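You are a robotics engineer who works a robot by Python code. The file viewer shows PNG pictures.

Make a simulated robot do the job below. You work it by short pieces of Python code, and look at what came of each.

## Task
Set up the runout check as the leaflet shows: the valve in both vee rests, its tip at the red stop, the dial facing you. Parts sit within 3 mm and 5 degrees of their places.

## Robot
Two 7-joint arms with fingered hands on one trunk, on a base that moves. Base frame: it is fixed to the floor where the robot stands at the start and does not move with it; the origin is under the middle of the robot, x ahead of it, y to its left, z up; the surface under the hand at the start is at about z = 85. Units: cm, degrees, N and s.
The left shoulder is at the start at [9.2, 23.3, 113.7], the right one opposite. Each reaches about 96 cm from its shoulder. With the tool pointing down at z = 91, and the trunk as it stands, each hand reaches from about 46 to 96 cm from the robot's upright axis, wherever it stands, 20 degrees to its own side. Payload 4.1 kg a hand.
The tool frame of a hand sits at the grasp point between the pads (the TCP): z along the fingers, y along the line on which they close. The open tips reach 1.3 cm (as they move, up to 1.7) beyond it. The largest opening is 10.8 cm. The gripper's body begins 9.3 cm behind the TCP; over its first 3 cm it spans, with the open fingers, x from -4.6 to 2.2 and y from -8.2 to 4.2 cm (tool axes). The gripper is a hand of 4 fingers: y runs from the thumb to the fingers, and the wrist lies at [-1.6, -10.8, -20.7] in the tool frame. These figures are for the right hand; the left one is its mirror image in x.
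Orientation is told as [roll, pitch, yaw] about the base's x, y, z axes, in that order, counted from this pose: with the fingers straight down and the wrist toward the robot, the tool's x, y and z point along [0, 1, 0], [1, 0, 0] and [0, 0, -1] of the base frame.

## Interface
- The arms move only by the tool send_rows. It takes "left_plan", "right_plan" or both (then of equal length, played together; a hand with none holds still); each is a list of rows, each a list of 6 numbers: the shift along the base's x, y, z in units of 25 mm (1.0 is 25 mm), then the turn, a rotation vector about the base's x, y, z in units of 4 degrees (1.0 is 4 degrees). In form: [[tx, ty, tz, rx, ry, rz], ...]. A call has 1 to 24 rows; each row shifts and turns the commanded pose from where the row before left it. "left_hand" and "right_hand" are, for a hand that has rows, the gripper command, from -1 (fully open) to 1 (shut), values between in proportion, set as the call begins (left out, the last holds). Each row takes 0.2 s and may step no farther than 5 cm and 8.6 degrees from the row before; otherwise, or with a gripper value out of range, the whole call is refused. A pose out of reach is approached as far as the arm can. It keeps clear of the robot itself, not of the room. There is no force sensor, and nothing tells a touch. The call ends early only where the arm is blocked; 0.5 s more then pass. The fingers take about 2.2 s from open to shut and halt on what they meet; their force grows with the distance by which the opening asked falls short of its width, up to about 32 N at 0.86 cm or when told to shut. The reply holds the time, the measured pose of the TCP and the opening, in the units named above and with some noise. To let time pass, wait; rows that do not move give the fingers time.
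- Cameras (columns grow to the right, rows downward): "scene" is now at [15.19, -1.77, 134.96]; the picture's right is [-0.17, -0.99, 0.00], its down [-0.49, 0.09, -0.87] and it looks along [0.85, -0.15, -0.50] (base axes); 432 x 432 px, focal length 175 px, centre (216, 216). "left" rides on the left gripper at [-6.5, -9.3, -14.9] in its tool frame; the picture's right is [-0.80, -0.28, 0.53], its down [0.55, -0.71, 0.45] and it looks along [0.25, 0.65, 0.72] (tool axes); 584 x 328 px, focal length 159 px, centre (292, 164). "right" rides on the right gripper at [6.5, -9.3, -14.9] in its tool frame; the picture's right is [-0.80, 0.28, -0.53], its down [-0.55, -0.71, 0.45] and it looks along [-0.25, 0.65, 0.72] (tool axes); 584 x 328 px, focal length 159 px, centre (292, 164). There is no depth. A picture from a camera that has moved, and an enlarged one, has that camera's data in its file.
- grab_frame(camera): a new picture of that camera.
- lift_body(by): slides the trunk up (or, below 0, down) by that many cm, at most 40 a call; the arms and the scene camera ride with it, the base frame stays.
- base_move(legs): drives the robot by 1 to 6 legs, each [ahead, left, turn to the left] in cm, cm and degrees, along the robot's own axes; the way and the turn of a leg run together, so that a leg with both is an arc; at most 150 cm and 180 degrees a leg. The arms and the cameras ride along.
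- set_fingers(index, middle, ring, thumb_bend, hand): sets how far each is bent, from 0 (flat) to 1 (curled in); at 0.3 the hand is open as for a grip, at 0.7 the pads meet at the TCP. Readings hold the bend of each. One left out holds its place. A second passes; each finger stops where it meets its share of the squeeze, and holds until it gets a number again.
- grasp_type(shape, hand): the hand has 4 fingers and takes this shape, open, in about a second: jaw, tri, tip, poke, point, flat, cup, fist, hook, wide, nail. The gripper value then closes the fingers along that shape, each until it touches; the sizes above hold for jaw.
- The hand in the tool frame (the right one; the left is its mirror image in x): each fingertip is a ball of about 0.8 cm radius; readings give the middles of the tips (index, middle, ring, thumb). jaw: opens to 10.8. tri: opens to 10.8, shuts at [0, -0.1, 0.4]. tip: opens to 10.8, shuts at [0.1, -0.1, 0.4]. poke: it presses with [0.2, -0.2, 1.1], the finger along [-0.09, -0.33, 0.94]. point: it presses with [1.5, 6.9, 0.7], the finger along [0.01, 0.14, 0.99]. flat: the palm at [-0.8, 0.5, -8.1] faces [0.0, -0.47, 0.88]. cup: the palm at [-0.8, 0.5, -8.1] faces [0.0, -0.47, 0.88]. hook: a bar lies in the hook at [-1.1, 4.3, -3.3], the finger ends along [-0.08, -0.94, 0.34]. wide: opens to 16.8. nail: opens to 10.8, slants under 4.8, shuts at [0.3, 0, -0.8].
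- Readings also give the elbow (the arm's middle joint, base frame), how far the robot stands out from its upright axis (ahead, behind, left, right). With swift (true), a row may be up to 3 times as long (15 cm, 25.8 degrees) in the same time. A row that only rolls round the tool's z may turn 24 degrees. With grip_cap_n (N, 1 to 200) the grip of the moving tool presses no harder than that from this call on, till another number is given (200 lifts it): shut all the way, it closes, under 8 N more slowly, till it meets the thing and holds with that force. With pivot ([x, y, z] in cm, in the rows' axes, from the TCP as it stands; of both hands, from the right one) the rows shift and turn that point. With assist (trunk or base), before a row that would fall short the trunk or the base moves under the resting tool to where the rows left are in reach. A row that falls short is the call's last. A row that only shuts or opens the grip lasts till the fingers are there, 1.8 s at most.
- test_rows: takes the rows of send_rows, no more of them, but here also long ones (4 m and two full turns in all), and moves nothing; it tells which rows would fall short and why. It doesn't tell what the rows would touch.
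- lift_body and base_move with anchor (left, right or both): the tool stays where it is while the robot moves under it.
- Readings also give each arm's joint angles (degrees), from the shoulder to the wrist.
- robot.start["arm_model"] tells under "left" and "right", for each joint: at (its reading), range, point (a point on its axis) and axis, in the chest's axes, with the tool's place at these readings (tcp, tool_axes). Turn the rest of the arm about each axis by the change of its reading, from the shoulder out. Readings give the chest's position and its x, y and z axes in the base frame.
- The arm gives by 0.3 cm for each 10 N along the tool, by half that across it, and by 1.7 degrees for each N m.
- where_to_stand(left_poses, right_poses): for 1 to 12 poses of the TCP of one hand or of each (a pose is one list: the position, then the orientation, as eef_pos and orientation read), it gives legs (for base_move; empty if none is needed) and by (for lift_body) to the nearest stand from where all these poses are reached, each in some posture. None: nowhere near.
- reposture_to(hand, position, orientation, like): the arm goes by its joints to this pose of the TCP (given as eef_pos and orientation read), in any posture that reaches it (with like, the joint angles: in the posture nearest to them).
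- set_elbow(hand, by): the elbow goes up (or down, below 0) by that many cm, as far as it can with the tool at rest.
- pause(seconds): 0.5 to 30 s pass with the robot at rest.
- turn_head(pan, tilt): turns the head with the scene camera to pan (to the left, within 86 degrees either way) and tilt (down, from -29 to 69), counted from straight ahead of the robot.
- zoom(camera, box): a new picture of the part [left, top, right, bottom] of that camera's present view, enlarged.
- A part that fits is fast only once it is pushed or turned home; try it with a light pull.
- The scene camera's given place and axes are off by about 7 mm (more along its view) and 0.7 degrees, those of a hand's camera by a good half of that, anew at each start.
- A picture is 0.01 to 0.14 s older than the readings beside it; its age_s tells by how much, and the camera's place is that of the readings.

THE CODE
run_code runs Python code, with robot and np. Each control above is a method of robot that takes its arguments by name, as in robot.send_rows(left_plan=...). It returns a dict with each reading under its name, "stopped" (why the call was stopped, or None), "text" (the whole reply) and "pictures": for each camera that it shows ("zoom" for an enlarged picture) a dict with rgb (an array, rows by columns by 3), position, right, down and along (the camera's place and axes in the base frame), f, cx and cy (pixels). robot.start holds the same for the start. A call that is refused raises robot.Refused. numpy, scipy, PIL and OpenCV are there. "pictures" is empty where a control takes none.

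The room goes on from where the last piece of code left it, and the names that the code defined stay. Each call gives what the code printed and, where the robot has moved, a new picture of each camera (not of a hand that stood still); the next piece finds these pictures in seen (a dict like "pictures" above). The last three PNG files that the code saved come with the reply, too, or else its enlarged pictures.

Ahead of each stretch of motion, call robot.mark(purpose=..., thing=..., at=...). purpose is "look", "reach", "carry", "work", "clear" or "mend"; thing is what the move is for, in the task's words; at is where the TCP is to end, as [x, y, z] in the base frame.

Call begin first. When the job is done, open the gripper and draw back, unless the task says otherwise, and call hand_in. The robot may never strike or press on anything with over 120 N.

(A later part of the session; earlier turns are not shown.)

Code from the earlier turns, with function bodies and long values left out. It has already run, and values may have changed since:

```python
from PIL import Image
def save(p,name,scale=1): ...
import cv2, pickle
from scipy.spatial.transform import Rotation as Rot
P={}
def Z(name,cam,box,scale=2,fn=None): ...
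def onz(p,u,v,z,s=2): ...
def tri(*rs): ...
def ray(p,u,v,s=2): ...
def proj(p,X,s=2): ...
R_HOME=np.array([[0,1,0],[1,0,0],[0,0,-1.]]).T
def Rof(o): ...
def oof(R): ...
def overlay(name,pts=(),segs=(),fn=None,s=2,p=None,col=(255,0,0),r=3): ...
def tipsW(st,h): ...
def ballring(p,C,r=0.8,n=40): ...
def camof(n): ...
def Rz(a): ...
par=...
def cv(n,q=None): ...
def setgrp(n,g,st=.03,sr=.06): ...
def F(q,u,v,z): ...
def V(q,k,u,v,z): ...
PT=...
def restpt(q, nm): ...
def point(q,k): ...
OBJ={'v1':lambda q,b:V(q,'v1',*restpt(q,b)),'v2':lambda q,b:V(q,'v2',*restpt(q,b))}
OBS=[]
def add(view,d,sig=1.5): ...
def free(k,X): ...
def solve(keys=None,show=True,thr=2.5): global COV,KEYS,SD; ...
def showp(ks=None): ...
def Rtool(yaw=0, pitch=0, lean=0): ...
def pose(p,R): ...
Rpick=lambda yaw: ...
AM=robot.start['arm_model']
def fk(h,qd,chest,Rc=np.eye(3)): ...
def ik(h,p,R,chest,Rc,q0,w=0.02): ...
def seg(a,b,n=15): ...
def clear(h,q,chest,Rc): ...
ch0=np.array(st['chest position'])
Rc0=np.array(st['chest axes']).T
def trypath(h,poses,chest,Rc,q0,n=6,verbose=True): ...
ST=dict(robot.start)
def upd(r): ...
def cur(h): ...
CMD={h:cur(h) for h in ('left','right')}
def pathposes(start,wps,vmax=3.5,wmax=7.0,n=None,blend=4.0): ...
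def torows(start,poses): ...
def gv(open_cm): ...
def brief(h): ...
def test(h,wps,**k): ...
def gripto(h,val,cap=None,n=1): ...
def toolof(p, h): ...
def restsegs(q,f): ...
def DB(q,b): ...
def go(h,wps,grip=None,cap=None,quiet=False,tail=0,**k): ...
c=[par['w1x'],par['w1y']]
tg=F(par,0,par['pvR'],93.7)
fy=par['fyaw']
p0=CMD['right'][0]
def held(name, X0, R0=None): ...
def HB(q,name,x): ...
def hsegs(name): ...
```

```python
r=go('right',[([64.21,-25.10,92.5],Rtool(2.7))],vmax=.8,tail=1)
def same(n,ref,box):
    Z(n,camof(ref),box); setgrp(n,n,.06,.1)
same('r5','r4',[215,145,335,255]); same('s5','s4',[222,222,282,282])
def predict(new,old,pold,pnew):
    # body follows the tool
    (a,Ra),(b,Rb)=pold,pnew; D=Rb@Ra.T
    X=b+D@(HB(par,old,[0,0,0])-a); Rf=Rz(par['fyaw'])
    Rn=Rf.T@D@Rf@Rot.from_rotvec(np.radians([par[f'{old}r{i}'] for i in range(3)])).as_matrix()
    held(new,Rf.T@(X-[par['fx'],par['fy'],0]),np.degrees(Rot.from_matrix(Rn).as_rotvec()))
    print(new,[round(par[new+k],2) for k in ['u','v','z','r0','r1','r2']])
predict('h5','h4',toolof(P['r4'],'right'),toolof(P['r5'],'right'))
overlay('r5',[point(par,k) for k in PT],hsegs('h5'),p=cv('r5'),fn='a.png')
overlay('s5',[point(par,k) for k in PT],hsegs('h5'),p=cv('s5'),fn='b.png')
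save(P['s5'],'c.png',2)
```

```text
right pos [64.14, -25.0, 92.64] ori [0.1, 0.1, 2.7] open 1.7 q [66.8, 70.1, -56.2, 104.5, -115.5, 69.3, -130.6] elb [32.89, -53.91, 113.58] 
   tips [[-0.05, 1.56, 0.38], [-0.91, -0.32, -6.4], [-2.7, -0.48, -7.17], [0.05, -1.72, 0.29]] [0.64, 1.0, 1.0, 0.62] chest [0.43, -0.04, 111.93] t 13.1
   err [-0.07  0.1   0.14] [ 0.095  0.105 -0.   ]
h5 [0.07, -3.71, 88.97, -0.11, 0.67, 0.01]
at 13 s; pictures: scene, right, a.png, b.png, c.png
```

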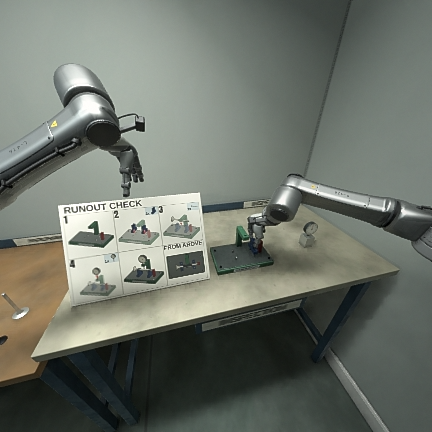

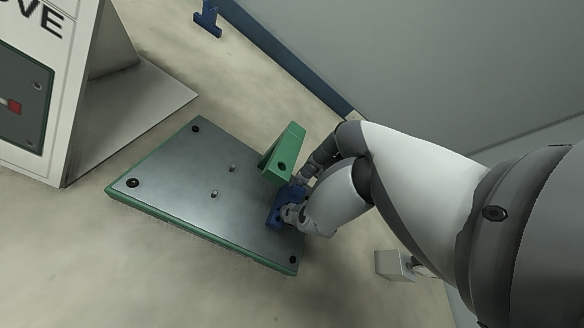

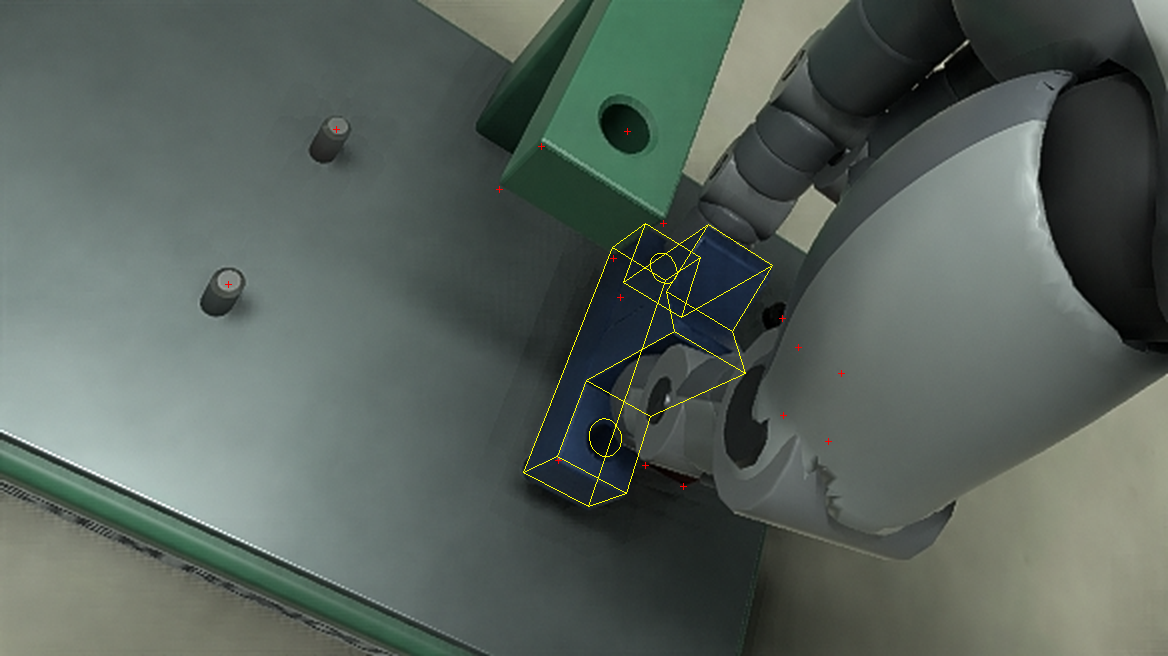

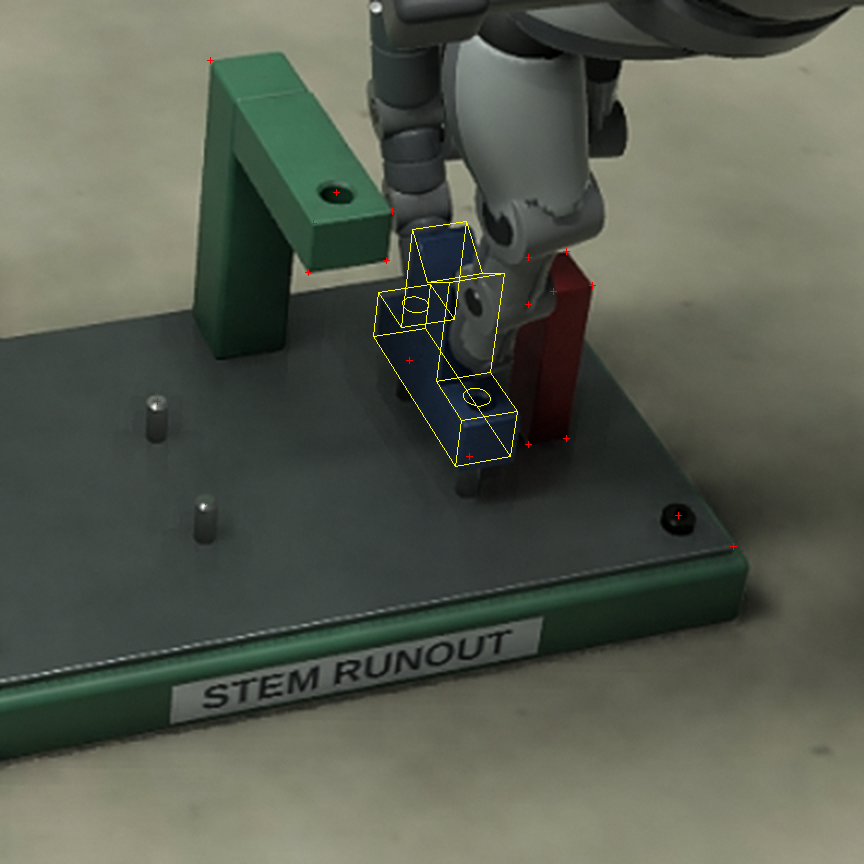

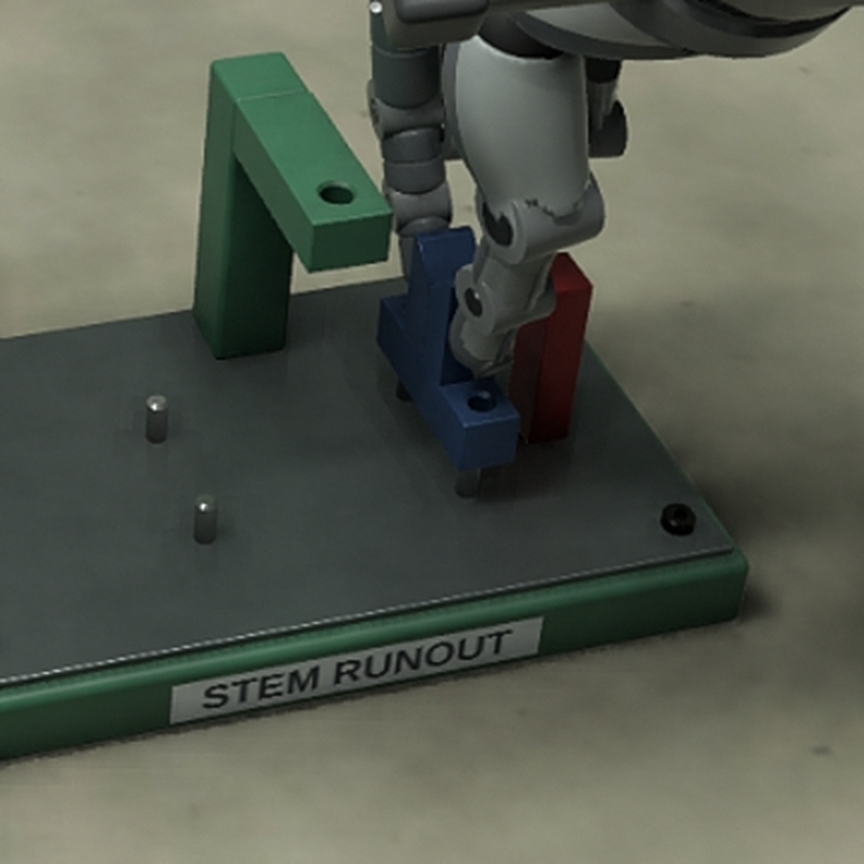

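```python
OBJ['h5']=lambda q,b:HB(q,'h5',restpt(q,b))
def copyobs(src,dst,pre_old,pre_new,shift=(0,0)):
    for n,k,uv,sg in list(OBS):
        if n==src and isinstance(k,str) and ((pre_old and k.startswith(pre_old+':')) or (not pre_old and ':' not in k)):
            OBS.append((dst,k.replace(pre_old+':',pre_new+':') if pre_old else k,uv+shift,sg))
def track(src,dst,pre_old,pre_new,w=14,srch=45,guess=None,skip=()):
    # template match each picked point from one view to the next
    A=cv2.cvtColor(cv2.resize(np.asarray(P[src]['rgb']).astype(np.uint8),None,fx=2,fy=2,interpolation=cv2.INTER_CUBIC),cv2.COLOR_RGB2BGR)
    B=cv2.cvtColor(cv2.resize(np.asarray(P[dst]['rgb']).astype(np.uint8),None,fx=2,fy=2,interpolation=cv2.INTER_CUBIC),cv2.COLOR_RGB2BGR)
    out=[]
    for n,k,uv,sg in list(OBS):
        if n==src and isinstance(k,str) and k not in skip and ((pre_old and k.startswith(pre_old+':')) or (not pre_old and ':' not in k)):
            k2=k.replace(pre_old+':',pre_new+':') if pre_old else k
            g=proj(cv(dst),point(par,k2))+(uv-proj(cv(src),point(par,k)))
            x,y=map(int,np.round(uv)); gx,gy=map(int,np.round(g))
            if min(x,y)<w or min(gx,gy)<w+srch or x+w>=A.shape[1] or y+w>=A.shape[0] or gx+w+srch>=B.shape[1] or gy+w+srch>=B.shape[0]: continue
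            T=A[y-w:y+w+1,x-w:x+w+1]; S=B[gy-w-srch:gy+w+srch+1,gx-w-srch:gx+w+srch+1]
            M=cv2.matchTemplate(S,T,cv2.TM_CCOEFF_NORMED); _,mx,_,(i,j)=cv2.minMaxLoc(M)
            if mx<.85 or i in(0,2*srch) or j in(0,2*srch): continue
            di=.5*(M[j,i-1]-M[j,i+1])/(M[j,i-1]-2*M[j,i]+M[j,i+1]); dj=.5*(M[j-1,i]-M[j+1,i])/(M[j-1,i]-2*M[j,i]+M[j+1,i])
            nuv=np.array([gx-srch+i+di,gy-srch+j+dj])+(uv-[x,y]); OBS.append((dst,k2,nuv,sg)); out.append((k2,np.round(nuv-g,1).tolist(),round(mx,2)))
    print(dst,out)
track('r4','r5','','',srch=12); track('r4','r5','h4','h5',srch=12); track('s4','s5','','',srch=12); track('s4','s5','h4','h5',srch=12)
def hp(n): return [n+k for k in ['u','v','z','r0','r1','r2']]
solve(); showp(hp('h4')+hp('h5')+['pvR','zp','zpin'])
```

```text
r5 [('pinLF', [0.5, -4.8], 0.92), ('pinLB', [0.7, -3.1], 0.93), ('hole', [-0.1, -7.2], 0.99), ('armTLF', [0.5, -7.2], 0.96), ('armTRF', [0.0, -7.5], 0.95), ('armBLF', [-0.3, -5.7], 0.91)]
r5 [('h5:f-+', [-0.7, 2.5], 0.97), ('h5:f--', [-0.8, 2.3], 0.92), ('h5:s-+', [-0.5, 2.5], 0.97), ('h5:t-+', [-1.0, 2.7], 1.0), ('h5:t++', [-1.0, 2.6], 0.94), ('h5:h-', [-0.7, 2.5], 0.99)]
s5 [('pinLF', [0.1, -0.0], 0.99), ('pinLB', [-0.1, 0.1], 0.99), ('hole', [0.2, 0.1], 1.0), ('scrRF', [-0.1, 0.2], 0.98), ('armTLF', [0.2, 0.1], 0.99), ('armBLF', [0.2, -0.0], 1.0), ('plRF', [0.4, 0.4], 0.92), ('stopTRF', [0.2, -0.2], 0.99), ('stopBRF', [0.0, 0.6], 0.98), ('postTLB', [0.2, 0.2], 1.0)]
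s5 [('h5:b--', [3.2, 3.5], 0.87), ('h5:f-+', [3.8, 4.5], 0.92), ('h5:f--', [2.9, 3.6], 0.97), ('h5:h-', [3.5, 4.6], 0.98), ('h5:s-+', [3.6, 4.1], 0.97), ('h5:b++', [2.5, 3.5], 0.97), ('h5:t++', [3.6, 4.4], 0.93), ('h5:t+-', [1.9, 4.4], 0.94)]
rms 0.5218395928071945
h4u=-0.09(0.04) h4v=-3.60(0.04) h4z=90.03(0.12) h4r0=-0.13(0.42) h4r1=0.52(0.41) h4r2=0.94(0.40) h5u=-0.07(0.05) h5v=-3.75(0.04) h5z=88.96(0.13) h5r0=-0.15(0.48) h5r1=0.41(0.49) h5r2=-0.04(0.47) pvR=-3.69(0.03) zp=87.39(0.12) zpin=88.59(0.11)
at 13 s; pictures: none, as the robot has not moved
```

```python
p0,R0_=CMD['right']
r=go('right',[(p0+[.05,.05,-.3],R0_),(p0+[.05,.05,-1.62],R0_)],vmax=.45,blend=.1,tail=1)
same('r6','r4',[215,145,335,255]); same('s6','s4',[222,222,282,282])
held('hR',[0,par['pvR'],par['zp']])
overlay('r6',[point(par,k) for k in PT],hsegs('hR'),p=cv('r6'),fn='a.png')
overlay('s6',[point(par,k) for k in PT],hsegs('hR'),p=cv('s6'),fn='b.png')
save(P['s6'],'c.png',2)
```

```text
right pos [63.98, -24.93, 91.23] ori [0.1, 0.0, 2.7] open 1.71 q [65.6, 69.5, -56.8, 104.5, -117.1, 68.3, -129.8] elb [32.98, -53.42, 113.13] 
   tips [[-0.01, 1.48, 0.41], [-0.91, -0.32, -6.4], [-2.7, -0.48, -7.17], [0.01, -1.81, 0.14]] [0.64, 1.0, 1.0, 0.61] chest [0.42, -0.04, 111.93] t 14.8
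   err [-0.28  0.12  0.35] [0.1   0.005 0.   ]
at 15 s; pictures: scene, right, a.png, b.png, c.png
```

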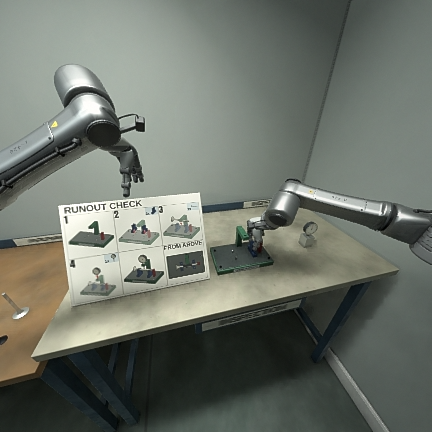

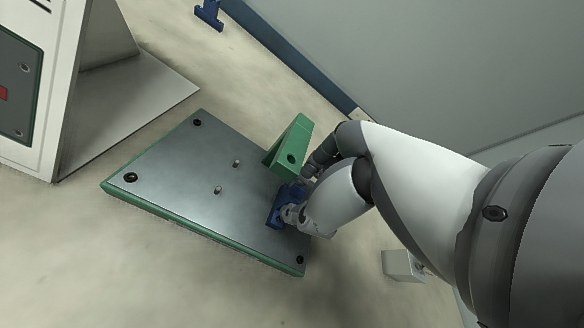

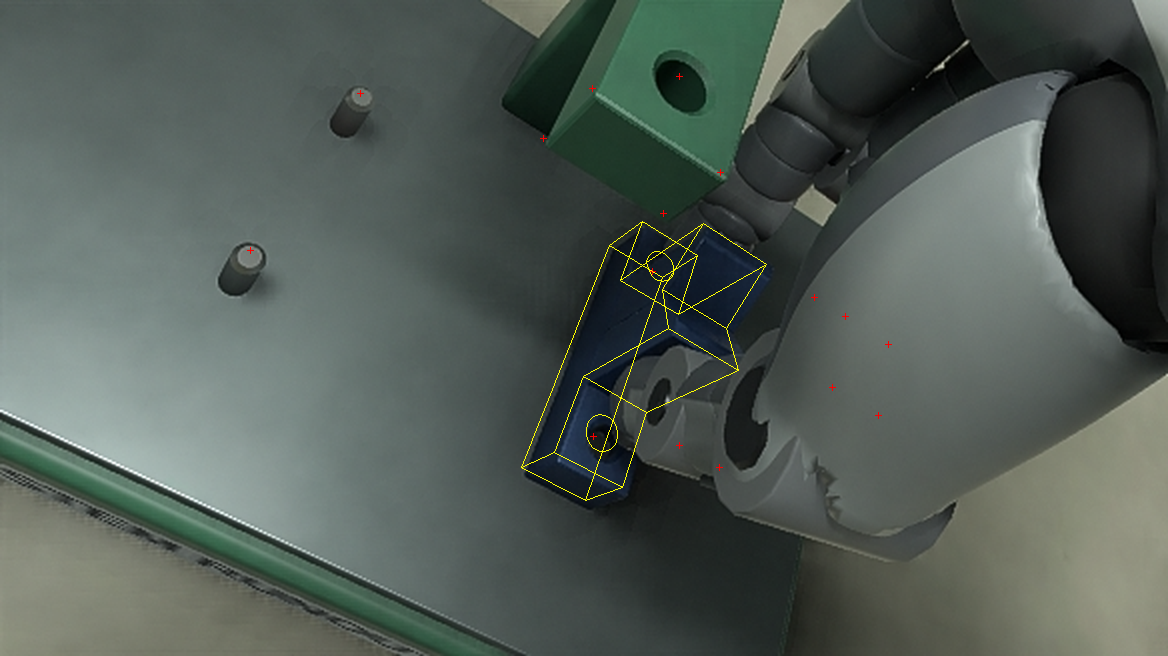

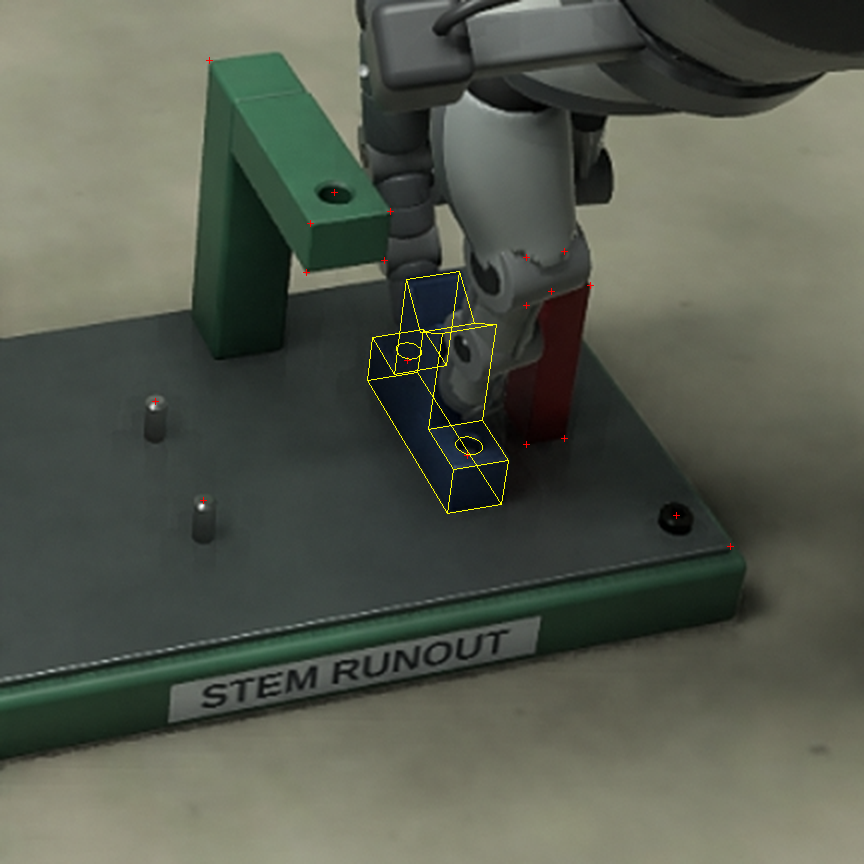

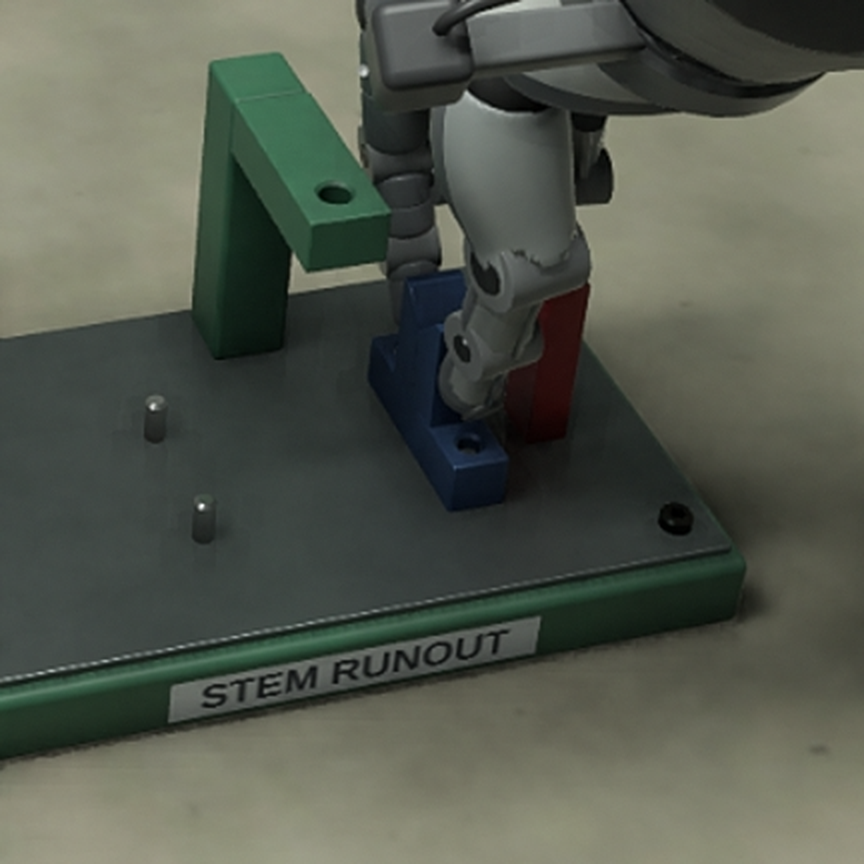

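```python
held('h6',[0,-3.69,87.45]); OBJ['h6']=lambda q,b:HB(q,'h6',restpt(q,b))
track('r5','r6','','',srch=14); track('r5','r6','h5','h6',srch=14); track('s5','s6','','',srch=12); track('s5','s6','h5','h6',srch=12)
solve(); showp(hp('h6')+['pvR','zp','zpin'])
robot.mark(purpose='work',thing='near vee rest',at=[64.1,-25.0,91.0])
p0,R0_=CMD['right']
r=go('right',[(p0+[-.1,.03,-.3],R0_)],vmax=.3,tail=1)
same('r7','r4',[215,145,335,255]); same('s7','s4',[222,222,282,282])
held('h7',[0,-3.69,87.45]); OBJ['h7']=lambda q,b:HB(q,'h7',restpt(q,b))
track('r6','r7','','',srch=14); track('r6','r7','h6','h7',srch=14); track('s6','s7','','',srch=12); track('s6','s7','h6','h7',srch=12)
solve(hp('h7')+[k for k in par if k.startswith('gr7') or k.startswith('gs7')]); showp(hp('h7'))
```

```text
r6 [('pinLF', [-0.4, 5.0], 0.91), ('pinLB', [0.6, 3.1], 0.89), ('hole', [2.0, 4.0], 0.98), ('armTLF', [3.0, 6.2], 0.97), ('armTRF', [3.9, 6.2], 0.86)]
r6 [('h6:f-+', [0.8, 9.3], 0.96), ('h6:f--', [3.2, 8.5], 0.91), ('h6:s-+', [1.8, 7.5], 0.95), ('h6:t-+', [1.4, 8.1], 0.95)]
s6 [('pinLF', [-0.1, 0.3], 0.98), ('pinLB', [-0.0, -0.1], 0.98), ('hole', [0.3, 0.0], 1.0), ('scrRF', [-0.2, -0.1], 0.95), ('armTLF', [-0.0, 0.0], 0.99), ('armBLF', [0.4, -0.0], 0.99), ('plRF', [0.8, 0.3], 0.92), ('stopTRF', [0.6, 1.2], 0.9), ('stopBRF', [0.3, 0.0], 0.98), ('postTLB', [0.3, -0.1], 0.99)]
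s6 [('h6:f-+', [1.4, -0.7], 0.94), ('h6:f--', [0.6, -0.8], 0.94), ('h6:h-', [0.8, -1.4], 0.9), ('h6:s-+', [1.7, -1.0], 0.97), ('h6:b++', [0.7, -1.1], 0.98), ('h6:t++', [-0.1, -0.5], 0.92)]
rms 0.5314538088063528
h6u=-0.10(0.06) h6v=-3.65(0.05) h6z=87.63(0.13) h6r0=-0.14(0.55) h6r1=-0.20(0.51) h6r2=0.02(0.51) pvR=-3.69(0.03) zp=87.41(0.12) zpin=88.61(0.11)
right pos [63.93, -24.91, 91.19] ori [0.1, 0.0, 2.8] open 1.72 q [65.5, 69.5, -56.7, 104.7, -117.4, 68.1, -129.6] elb [32.72, -53.41, 112.92] 
   tips [[-0.01, 1.48, 0.41], [-0.91, -0.32, -6.4], [-2.7, -0.48, -7.17], [0.01, -1.81, 0.14]] [0.64, 1.0, 1.0, 0.61] chest [0.4, -0.04, 111.93] t 15.9
   err [-0.23  0.11  0.61] [0.1   0.005 0.1  ]
r7 [('pinLF', [0.9, -2.7], 0.95), ('pinLB', [-0.2, -2.0], 0.87), ('hole', [0.9, -3.5], 0.98), ('armTLF', [0.0, -5.3], 0.97), ('armTRF', [-0.9, -6.1], 0.87)]
r7 [('h7:f-+', [0.2, -0.8], 0.98), ('h7:f--', [1.0, -0.7], 0.97), ('h7:s-+', [0.3, -1.6], 0.97), ('h7:t-+', [-0.8, -1.7], 0.97)]
s7 [('pinLF', [-0.1, 0.2], 0.99), ('pinLB', [0.0, 0.0], 0.99), ('hole', [-0.3, 0.1], 1.0), ('scrRF', [-0.2, 0.2], 0.99), ('armTLF', [0.1, 0.1], 0.99), ('armBLF', [-0.0, 0.1], 1.0), ('plRF', [-0.1, 0.3], 0.99), ('stopTRF', [0.1, 2.5], 0.99), ('stopBRF', [-0.1, 0.3], 0.99), ('postTLB', [0.2, 0.3], 0.99)]
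s7 [('h7:f-+', [0.5, -0.4], 0.97), ('h7:f--', [0.7, -0.8], 0.99), ('h7:h-', [0.8, -1.2], 0.98), ('h7:s-+', [0.5, -1.2], 0.98), ('h7:b++', [0.5, -2.3], 0.99), ('h7:t++', [0.2, -0.8], 0.94)]
rms 0.5384324761122193
h7u=-0.06(0.06) h7v=-3.67(0.04) h7z=87.59(0.07) h7r0=-0.49(0.54) h7r1=-0.55(0.48) h7r2=0.08(0.50)
at 16 s; pictures: scene, r7.png, s7.png
```

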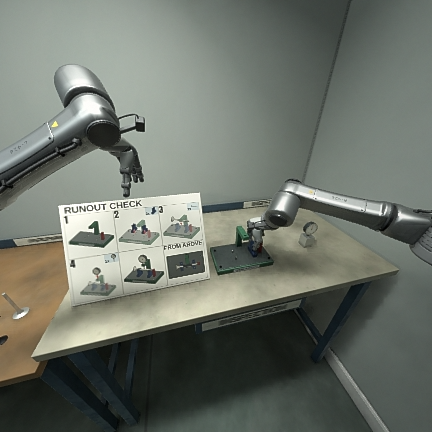

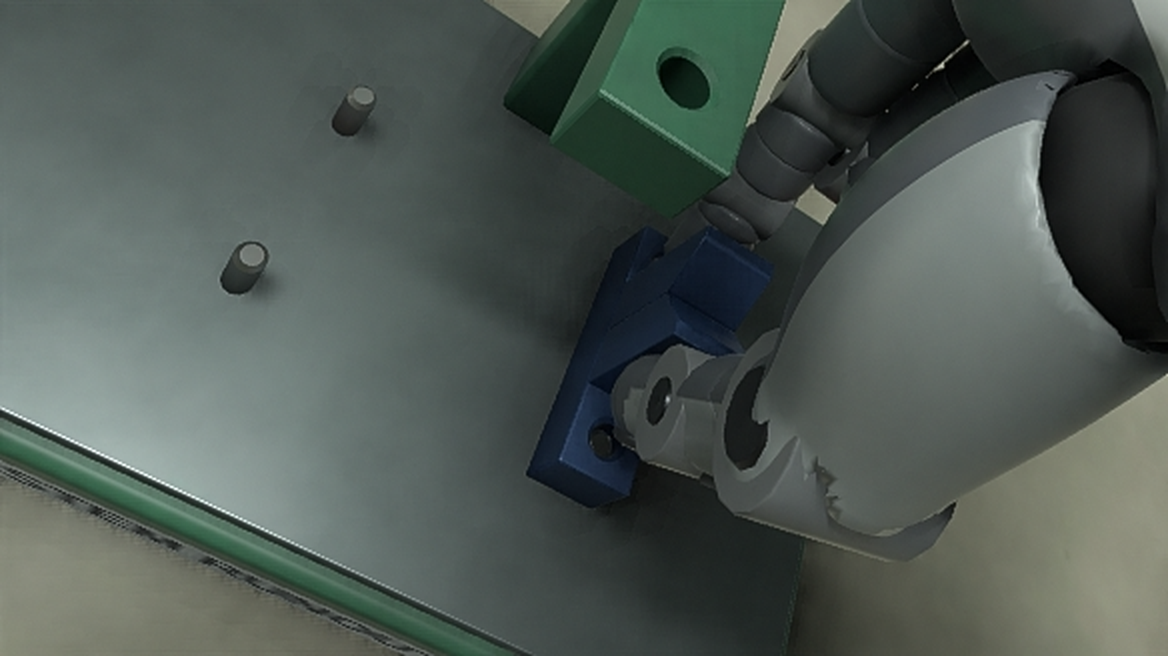

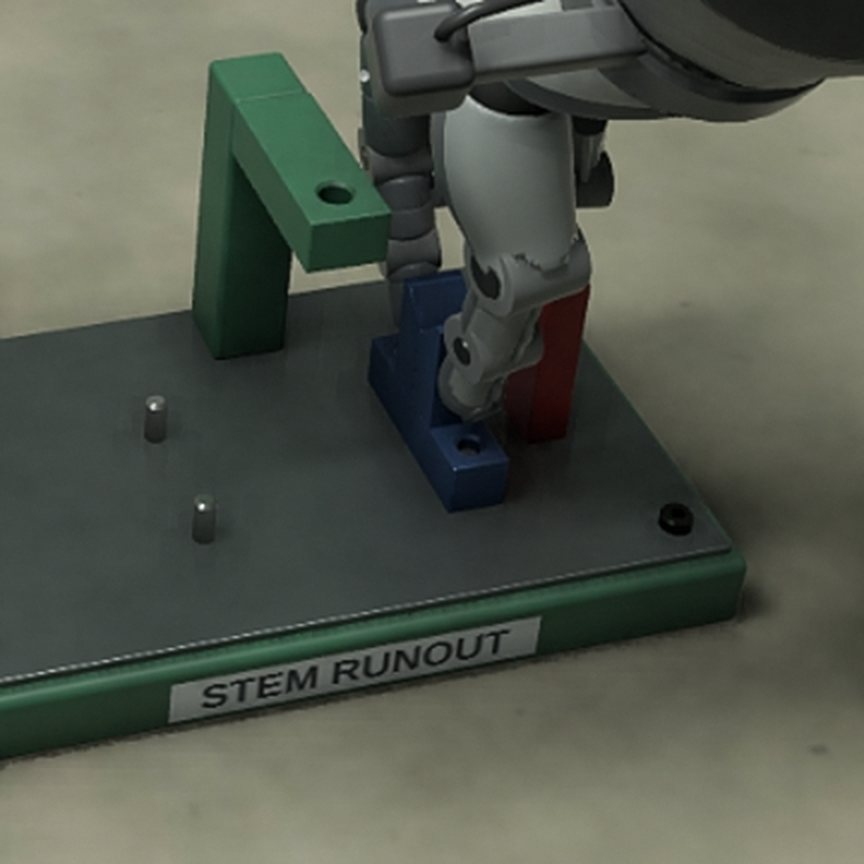

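```python
def boost(name,fn,gain=2.2,s=2,crop=None,gamma=1.0):
    a=np.asarray(P[name]['rgb']).astype(float); a=np.clip(255*(a*gain/255)**gamma,0,255).astype(np.uint8)
    im=Image.fromarray(a); im=im.resize((im.width*s,im.height*s),Image.BICUBIC)
    if crop: im=im.crop(crop)
    im.save(fn)
Z('r7b','right',[250,185,320,240]); Z('r7c','right',[195,150,265,205]); Z('s7b','scene',[240,238,270,268])
for n in ['r7b','r7c']: setgrp(n,'r7')
setgrp('s7b','s7')
boost('r7b','a.png',2.6);boost('r7c','b.png',1.8);boost('s7b','c.png',2.6)
```

```text
at 16 s; pictures: a.png, b.png, c.png
```

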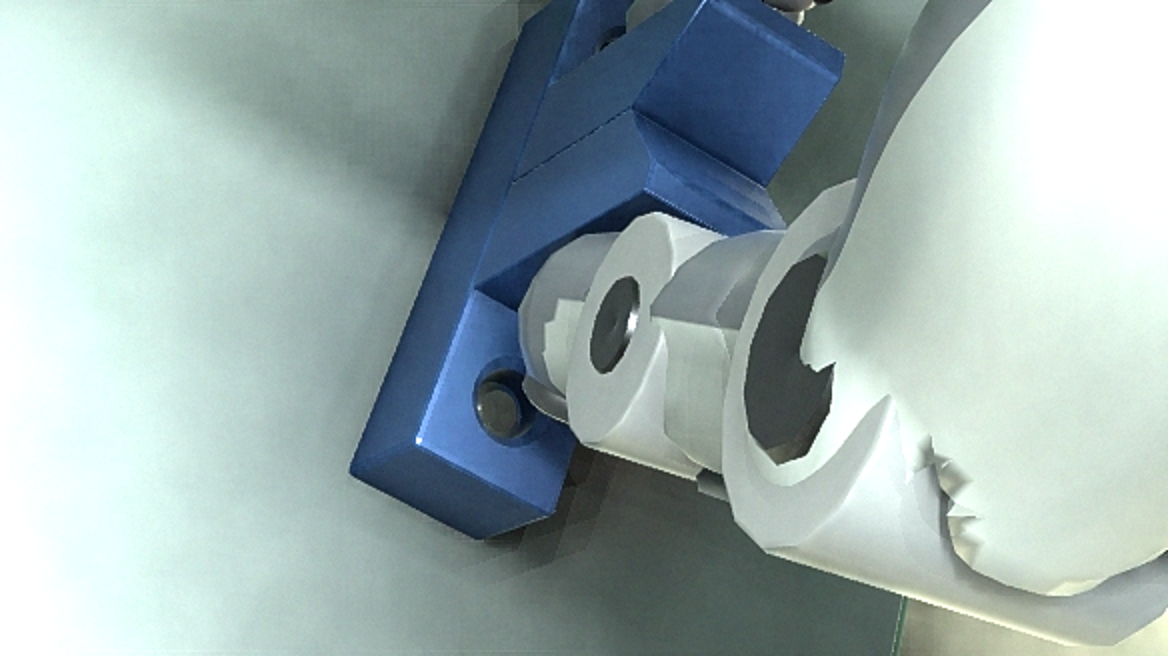

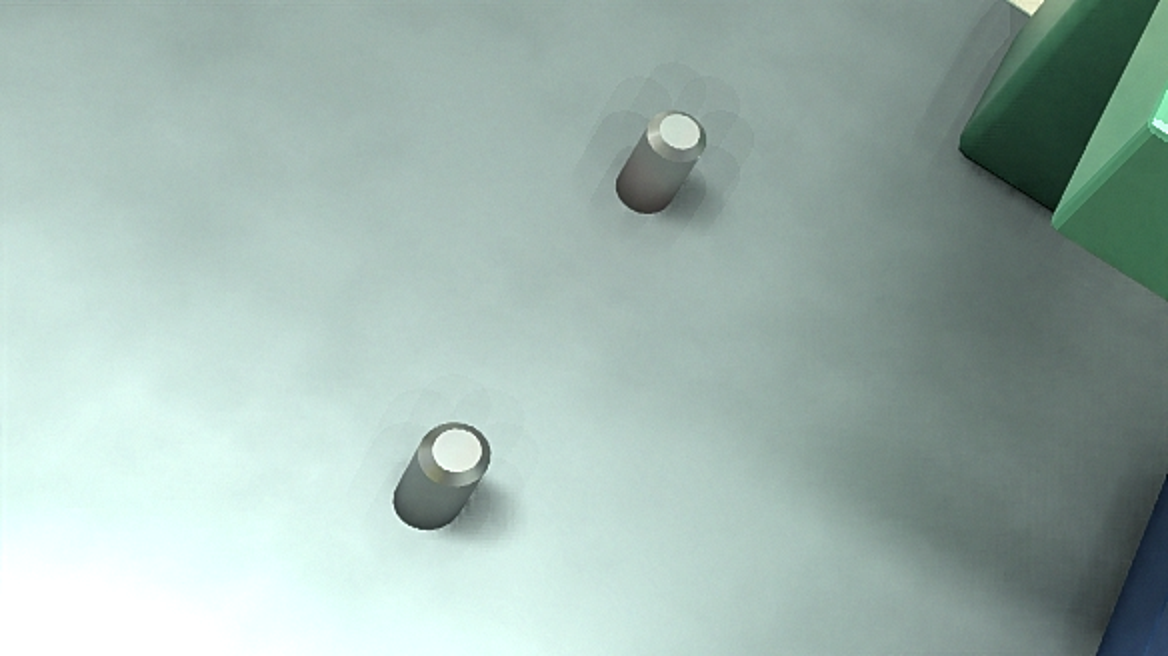

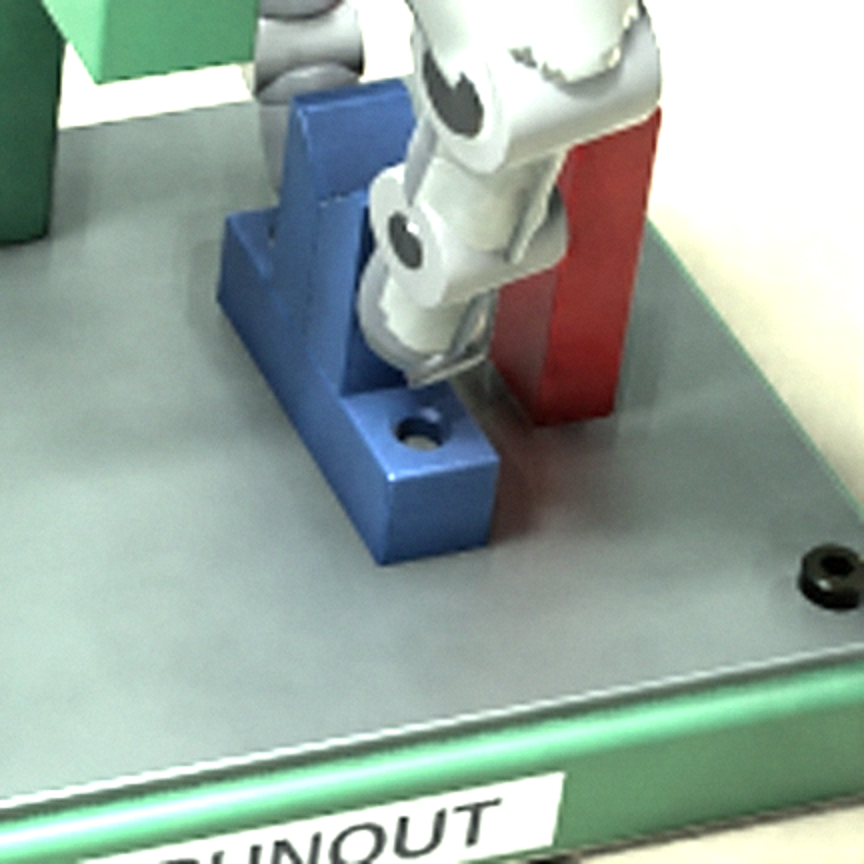

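```python
c=cv('r7c')
for top,bot in [((456,450),(428,497)),((680,131),(645,185))]:
    X=onz(c,*top,par['zpin']); Y=tri(ray(c,*bot),(X,np.array([0,0,1.]))); print('pin length',X[2]-Y[0][2],Y[1])
c=cv('r7b'); X=onz(c,498,411,par['zpin']); Y=tri(ray(c,510,404),(X,np.array([0,0,1.]))); print('foot top over pin top',Y[0][2]-X[2],Y[1],'hf',par['hf'])
```

```text
pin length 1.2682762438354018 [0.0, 0.0]
pin length 1.2550713678771928 [0.01, 0.01]
foot top over pin top 0.26272576312531726 [0.01, 0.01] hf 1.5605899892483783
at 16 s; pictures: none, as the robot has not moved
```

```python
def stand(dx,dy,dz,yaw=0): return np.array([dx,dy,0])+Rz(yaw)@(ch0+[0,0,dz]), Rz(yaw)@Rc0
def swivel(h,p,R,chest,Rc,q0,steps=26,dq=6):
    q,e=ik(h,np.array(p,float),R,chest,Rc,np.array(q0,float)); out=[]
    if e>.1: return []
    out.append(q); rg=np.array(AM[h]['range'])
    for sgn in (1,-1):
        qq=q.copy(); prev=None
        for i in range(steps):
            a,b,J,A=fk(h,qq,chest,Rc); Jm=np.r_[np.cross(A,a-J).T,A.T*30]; nv=np.linalg.svd(Jm)[2][-1]
            nv=nv*(sgn*np.sign(nv[2]) if prev is None else np.sign(nv@prev)); prev=nv
            q2,e=ik(h,np.array(p,float),R,chest,Rc,qq+dq*nv)
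            if e>.1 or np.linalg.norm(q2-qq)<1: break
            qq=q2; out.append(qq) if sgn>0 else out.insert(0,qq)
    return out
def report(h,p,R,S,q0,every=4):
    L=swivel(h,p,R,*S,q0)
    if not L: print('   unreachable'); return
    for q in L[::every]:
        J=fk(h,q,*S)[2]; c=clear(h,q,*S)
        print('   ',np.round(q).astype(int),'elb',np.round(J[3]).astype(int),'wr',np.round(J[5]).astype(int),{k:round(float(v)) for k,v in c.items()})
PHI,PIT=47,12
Rv=Rtool(3.6,PIT,PHI)
def Rvalve(phi,pit,yaw=3.6): return Rz(yaw)@Rot.from_euler('y',-pit,degrees=True).as_matrix()@Rot.from_euler('x',phi,degrees=True).as_matrix()@R_HOME
def Rpick(phi,yaw): return Rz(yaw)@Rot.from_euler('x',phi-90,degrees=True).as_matrix()@R_HOME
for S_ in [(24,0,30,0)]:
    S=stand(*S_); print(S_)
    print(' A'); report('left',[93.4,6.3,88.8],Rtool(-77.7),S,[49,24,-47,58,82,-59,-55])
    print(' B'); report('left',[63.7,-17.7,92],Rtool(3.6),S,[58,7,-104,105,19,-98,125])
    for yw in (0,-25):
        print(' C',yw); report('left',[93.6,27.8,92.5],Rpick(PHI,yw),S,[23,24,10,63,86,-53,-16])
```

```text
(24, 0, 30, 0)
 A
    [  77   21 -115   49  162  -30  -79] elb [ 70  26 134] wr [ 93  17 109] {'upper': 22, 'fore': 16, 'hand': 22, 'cam': 14}
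    [  73   24 -106   53  145  -29  -69] elb [ 70  28 132] wr [ 93  17 109] {'upper': 21, 'fore': 15, 'hand': 22, 'cam': 14}
    [ 69  26 -96  57 127 -31 -59] elb [ 69  30 130] wr [ 93  17 110] {'upper': 19, 'fore': 14, 'hand': 22, 'cam': 14}
    [ 63  27 -84  59 109 -36 -52] elb [ 67  32 127] wr [ 93  17 110] {'upper': 16, 'fore': 12, 'hand': 22, 'cam': 14}
    [ 56  26 -69  60  94 -44 -49] elb [ 65  32 124] wr [ 93  17 110] {'upper': 12, 'fore': 9, 'hand': 22, 'cam': 14}
    [ 49  22 -53  60  80 -53 -49] elb [ 63  31 120] wr [ 93  17 110] {'upper': 10, 'fore': 6, 'hand': 22, 'cam': 14}
    [ 44  16 -38  58  68 -62 -53] elb [ 61  28 117] wr [ 93  17 110] {'upper': 9, 'fore': 3, 'hand': 22, 'cam': 14}
    [ 41   8 -22  57  55 -70 -58] elb [ 60  25 115] wr [ 93  17 110] {'upper': 10, 'fore': 2, 'hand': 22, 'cam': 14}
    [ 41   1  -6  54  41 -76 -65] elb [ 59  21 115] wr [ 93  17 109] {'upper': 10, 'fore': 2, 'hand': 22, 'cam': 14}
    [ 43  -6  10  51  28 -80 -73] elb [ 59  17 115] wr [ 93  17 109] {'upper': 11, 'fore': 2, 'hand': 22, 'cam': 14}
    [ 47 -12  27  48  15 -81 -80] elb [ 60  14 117] wr [ 93  17 109] {'upper': 11, 'fore': 3, 'hand': 22, 'cam': 14}
    [ 53 -15  45  45   2 -81 -87] elb [ 61  11 119] wr [ 93  17 109] {'upper': 12, 'fore': 5, 'hand': 22, 'cam': 14}
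 B
    [ 106  -20 -134  102   53  -61  170] elb [ 62  -2 142] wr [ 53 -17 113] {'upper': 32, 'fore': 19, 'hand': 10, 'cam': 22}
    [  95  -14 -129  102   48  -71  162] elb [ 65   2 139] wr [ 53 -17 113] {'upper': 27, 'fore': 18, 'hand': 10, 'cam': 22}
    [  83   -7 -121  101   41  -83  151] elb [ 67   8 132] wr [ 53 -17 113] {'upper': 21, 'fore': 15, 'hand': 10, 'cam': 22}
    [  70   -3 -113  100   31  -92  139] elb [ 65  12 126] wr [ 53 -17 113] {'upper': 15, 'fore': 13, 'hand': 10, 'cam': 22}
    [  57   -1 -104   98   20  -98  126] elb [ 62  15 119] wr [ 53 -17 113] {'upper': 10, 'fore': 10, 'hand': 10, 'cam': 22}
    [  45   -1  -96   95    8 -101  112] elb [ 57  17 114] wr [ 53 -17 113] {'upper': 12, 'fore': 12, 'hand': 10, 'cam': 22}
    [  33   -3  -87   92   -5 -101   98] elb [ 51  17 109] wr [ 53 -17 113] {'upper': 15, 'fore': 15, 'hand': 10, 'cam': 22}
    [ 22  -7 -78  89 -18 -97  85] elb [ 45  15 107] wr [ 53 -17 113] {'upper': 19, 'fore': 17, 'hand': 10, 'cam': 22}
    [ 11 -12 -69  87 -31 -91  73] elb [ 38  13 106] wr [ 53 -17 113] {'upper': 24, 'fore': 19, 'hand': 10, 'cam': 22}
    [  0 -19 -61  84 -43 -83  63] elb [ 32   9 106] wr [ 53 -17 113] {'upper': 30, 'fore': 19, 'hand': 10, 'cam': 22}
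 C 0
    [ 51  54 -79  69 151 -14 -21] elb [ 58  49 130] wr [ 83  43 107] {'upper': 24, 'fore': 11, 'hand': 15, 'cam': 15}
    [ 47  54 -74  72 133 -13  -6] elb [ 57  50 128] wr [ 83  43 107] {'upper': 24, 'fore': 11, 'hand': 15, 'cam': 15}
    [ 42  53 -66  75 115 -14   7] elb [ 55  50 126] wr [ 83  43 107] {'upper': 24, 'fore': 11, 'hand': 15, 'cam': 15}
    [ 35  51 -54  76  99 -20  15] elb [ 53  50 123] wr [ 83  43 107] {'upper': 23, 'fore': 10, 'hand': 15, 'cam': 15}
    [ 28  45 -39  76  87 -30  16] elb [ 51  48 119] wr [ 83  43 107] {'upper': 22, 'fore': 9, 'hand': 15, 'cam': 15}
    [ 24  37 -23  75  77 -41  13] elb [ 49  44 114] wr [ 83  43 107] {'upper': 20, 'fore': 8, 'hand': 15, 'cam': 15}
    [ 22  27  -7  74  67 -52   8] elb [ 49  40 111] wr [ 83  43 107] {'upper': 17, 'fore': 6, 'hand': 15, 'cam': 15}
    [ 23  17   8  73  57 -62   2] elb [ 50  34 110] wr [ 83  43 107] {'upper': 15, 'fore': 3, 'hand': 15, 'cam': 15}
    [ 26   9  23  72  46 -71  -6] elb [ 52  29 109] wr [ 83  43 107] {'upper': 14, 'fore': 0, 'hand': 15, 'cam': 15}
    [ 32   2  39  70  36 -78 -15] elb [ 54  25 111] wr [ 83  43 107] {'upper': 12, 'fore': 1, 'hand': 15, 'cam': 15}
    [ 40  -3  55  68  24 -82 -24] elb [ 57  21 113] wr [ 83  43 107] {'upper': 11, 'fore': 1, 'hand': 15, 'cam': 15}
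    [ 48  -5  71  66  13 -85 -33] elb [ 60  19 116] wr [ 83  43 107] {'upper': 10, 'fore': 1, 'hand': 15, 'cam': 15}
    [ 56  -5  88  63   1 -85 -42] elb [ 63  19 120] wr [ 83  43 107] {'upper': 10, 'fore': 4, 'hand': 15, 'cam': 15}
    [ 63  -2 105  60 -11 -83 -51] elb [ 66  19 123] wr [ 83  43 107] {'upper': 12, 'fore': 6, 'hand': 15, 'cam': 15}
 C -25
    [ 57  38 -81  29 162 -57 -47] elb [ 64  40 127] wr [ 90  46 107] {'upper': 17, 'fore': 11, 'hand': 23, 'cam': 18}
    [ 53  40 -66  34 145 -56 -41] elb [ 63  41 126] wr [ 90  46 107] {'upper': 16, 'fore': 11, 'hand': 23, 'cam': 18}
    [ 48  39 -51  39 129 -57 -35] elb [ 61  42 124] wr [ 90  46 107] {'upper': 16, 'fore': 10, 'hand': 23, 'cam': 18}
    [ 44  37 -36  41 113 -61 -31] elb [ 60  41 122] wr [ 90  46 107] {'upper': 14, 'fore': 9, 'hand': 23, 'cam': 18}
    [ 41  32 -20  43  97 -67 -28] elb [ 59  40 120] wr [ 90  46 107] {'upper': 13, 'fore': 7, 'hand': 23, 'cam': 18}
    [ 40  27  -4  42  81 -73 -28] elb [ 59  37 118] wr [ 90  46 107] {'upper': 11, 'fore': 5, 'hand': 23, 'cam': 18}
    [ 41  21  12  41  66 -79 -31] elb [ 60  35 118] wr [ 90  46 107] {'upper': 10, 'fore': 3, 'hand': 23, 'cam': 18}
    [ 44  16  29  38  51 -84 -35] elb [ 61  32 118] wr [ 90  46 107] {'upper': 10, 'fore': 3, 'hand': 23, 'cam': 18}
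    [ 48  14  45  34  36 -86 -41] elb [ 63  31 120] wr [ 90  46 107] {'upper': 10, 'fore': 5, 'hand': 23, 'cam': 18}
    [ 53  13  61  30  20 -87 -46] elb [ 64  30 122] wr [ 90  46 107] {'upper': 11, 'fore': 6, 'hand': 23, 'cam': 18}
    [ 57  14  77  24   5 -85 -51] elb [ 66  31 124] wr [ 90  46 107] {'upper': 12, 'fore': 8, 'hand': 23, 'cam': 18}
    [ 60  17  93  19 -11 -82 -54] elb [ 66  32 125] wr [ 90  46 107] {'upper': 14, 'fore': 9, 'hand': 23, 'cam': 18}
at 16 s; pictures: none, as the robot has not moved
```

```python
S0c,R0c=cv('scene0'),cv('right0')
n1=np.cross(ray(S0c,701,0)[1],ray(S0c,660,180)[1]); n2=np.cross(ray(R0c,1168,103)[1],ray(R0c,842,271)[1])
for z in (85,140): print('room corner',np.linalg.solve(np.array([n1,n2,[0,0,1]]),[n1@S0c['position'],n2@R0c['position'],z]))
print('right wall foot',onz(S0c,655,712,0),onz(S0c,745,863,0))
robot.mark(purpose='clear',thing='near vee rest',at=[58,-42,101])
p0,R0_=CMD['right']
r=go('right',[(p0+[-.1,.05,.55],R0_)],grip=gv(4.6),n=3,tail=1)
p0,R0_=CMD['right']
r=go('right',[(p0+[0,0,7],R0_),([54,-42,102],Rtool(20))],vmax=3.2,blend=2.5)
Z('s8','scene',[222,222,282,282]); setgrp('s8','s8',.06,.08)
overlay('s8',[point(par,k) for k in PT],hsegs('hR'),p=cv('s8'),fn='b.png')
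```

```text
room corner [1163.22  -908.287   85.   ]
room corner [ 510.809 -391.945  140.   ]
right wall foot [ 54.136 -82.099   0.   ] [ 22.641 -81.536   0.   ]
right pos [64.01, -24.93, 91.3] ori [0.1, 0.2, 2.7] open 4.55 q [65.6, 69.6, -56.7, 104.9, -117.1, 68.4, -129.6] elb [32.96, -53.79, 113.02] 
   tips [[0.0, 3.08, 0.34], [-0.86, -0.33, -5.54], [-2.69, -0.9, -6.17], [-0.29, -3.08, 0.24]] [0.53, 0.96, 0.97, 0.55] chest [0.57, -0.05, 111.83] t 17.2
   err [-0.05  0.04  0.17] [ 0.09   0.204 -0.   ]
OFF [ 0.78  1.65 -0.06] clock: 20.6
left_eef_pos: [66.99, 13.45, 116.71]
left_orientation: [0.2, 0.1, 0.0]
left_opening: 10.73
left_shape: jaw
left_bend: [0.3, 0.3, 0.3, 0.3]
left_fingertips: [[-0.83, 6.07, 0.38], [1.0, 6.1, 0.42], [2.81, 6.2, 0.03], [0.68, -6.18, 0.27]]
left_joint angles: [84.8, 47.9, -41.9, 106.9, 66.0, -106.6, 65.8]
left_elbow: [43.21, 40.63, 117.88]
right_eef_pos: [54.78, -40.35, 101.94]
right_orientation: [-0.2, -0.3, 16.7]
right_opening: 4.86
right_shape: tip
right_bend: [0.53, 0.93, 0.95, 0.5]
right_fingertips: [[0.0, 3.08, 0.34], [-0.87, -0.43, -5.07], [-2.69, -0.79, -6.01], [-0.32, -3.13, 0.13]]
right_joint angles: [27.1, 81.5, -1.2, 104.9, -95.0, 78.3, -172.3]
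right_elbow: [18.51, -60.66, 109.26]
right hand out of reach, approached as far as the arm can: row 10 (row 10: joint 7 at its end (1 is at the shoulder); short by 1.7 cm and 3.0 degrees)
right joints allow a turn about the tool's z of: [350.0, 0.0]
trunk travel left (down, up): [-62.5, 31.5]
robot x, y, heading: [-0.28, -0.03, 0.1]
stands out: [75.1, 28.9, 48.1, 68.2]
chest position: [0.31, -0.15, 111.57]
chest axes: [[1.0, -0.0001, -0.0038], [0.0001, 1.0, 0.0011], [0.0038, -0.0011, 1.0]]
head pan, tilt: [-9.8, 29.9]
right pos [54.78, -40.35, 101.94] ori [-0.2, -0.3, 16.7] open 4.86 q [27.1, 81.5, -1.2, 104.9, -95.0, 78.3, -172.3] elb [18.51, -60.66, 109.26] 
   tips [[0.0, 3.08, 0.34], [-0.87, -0.43, -5.07], [-2.69, -0.79, -6.01], [-0.32, -3.13, 0.13]] [0.53, 0.93, 0.95, 0.5] chest [0.31, -0.15, 111.57] t 20.6
   err [ 0.78  1.65 -0.06] [-0.095 -0.348 -3.301]
at 21 s; pictures: scene, right, s8.png, b.png
```

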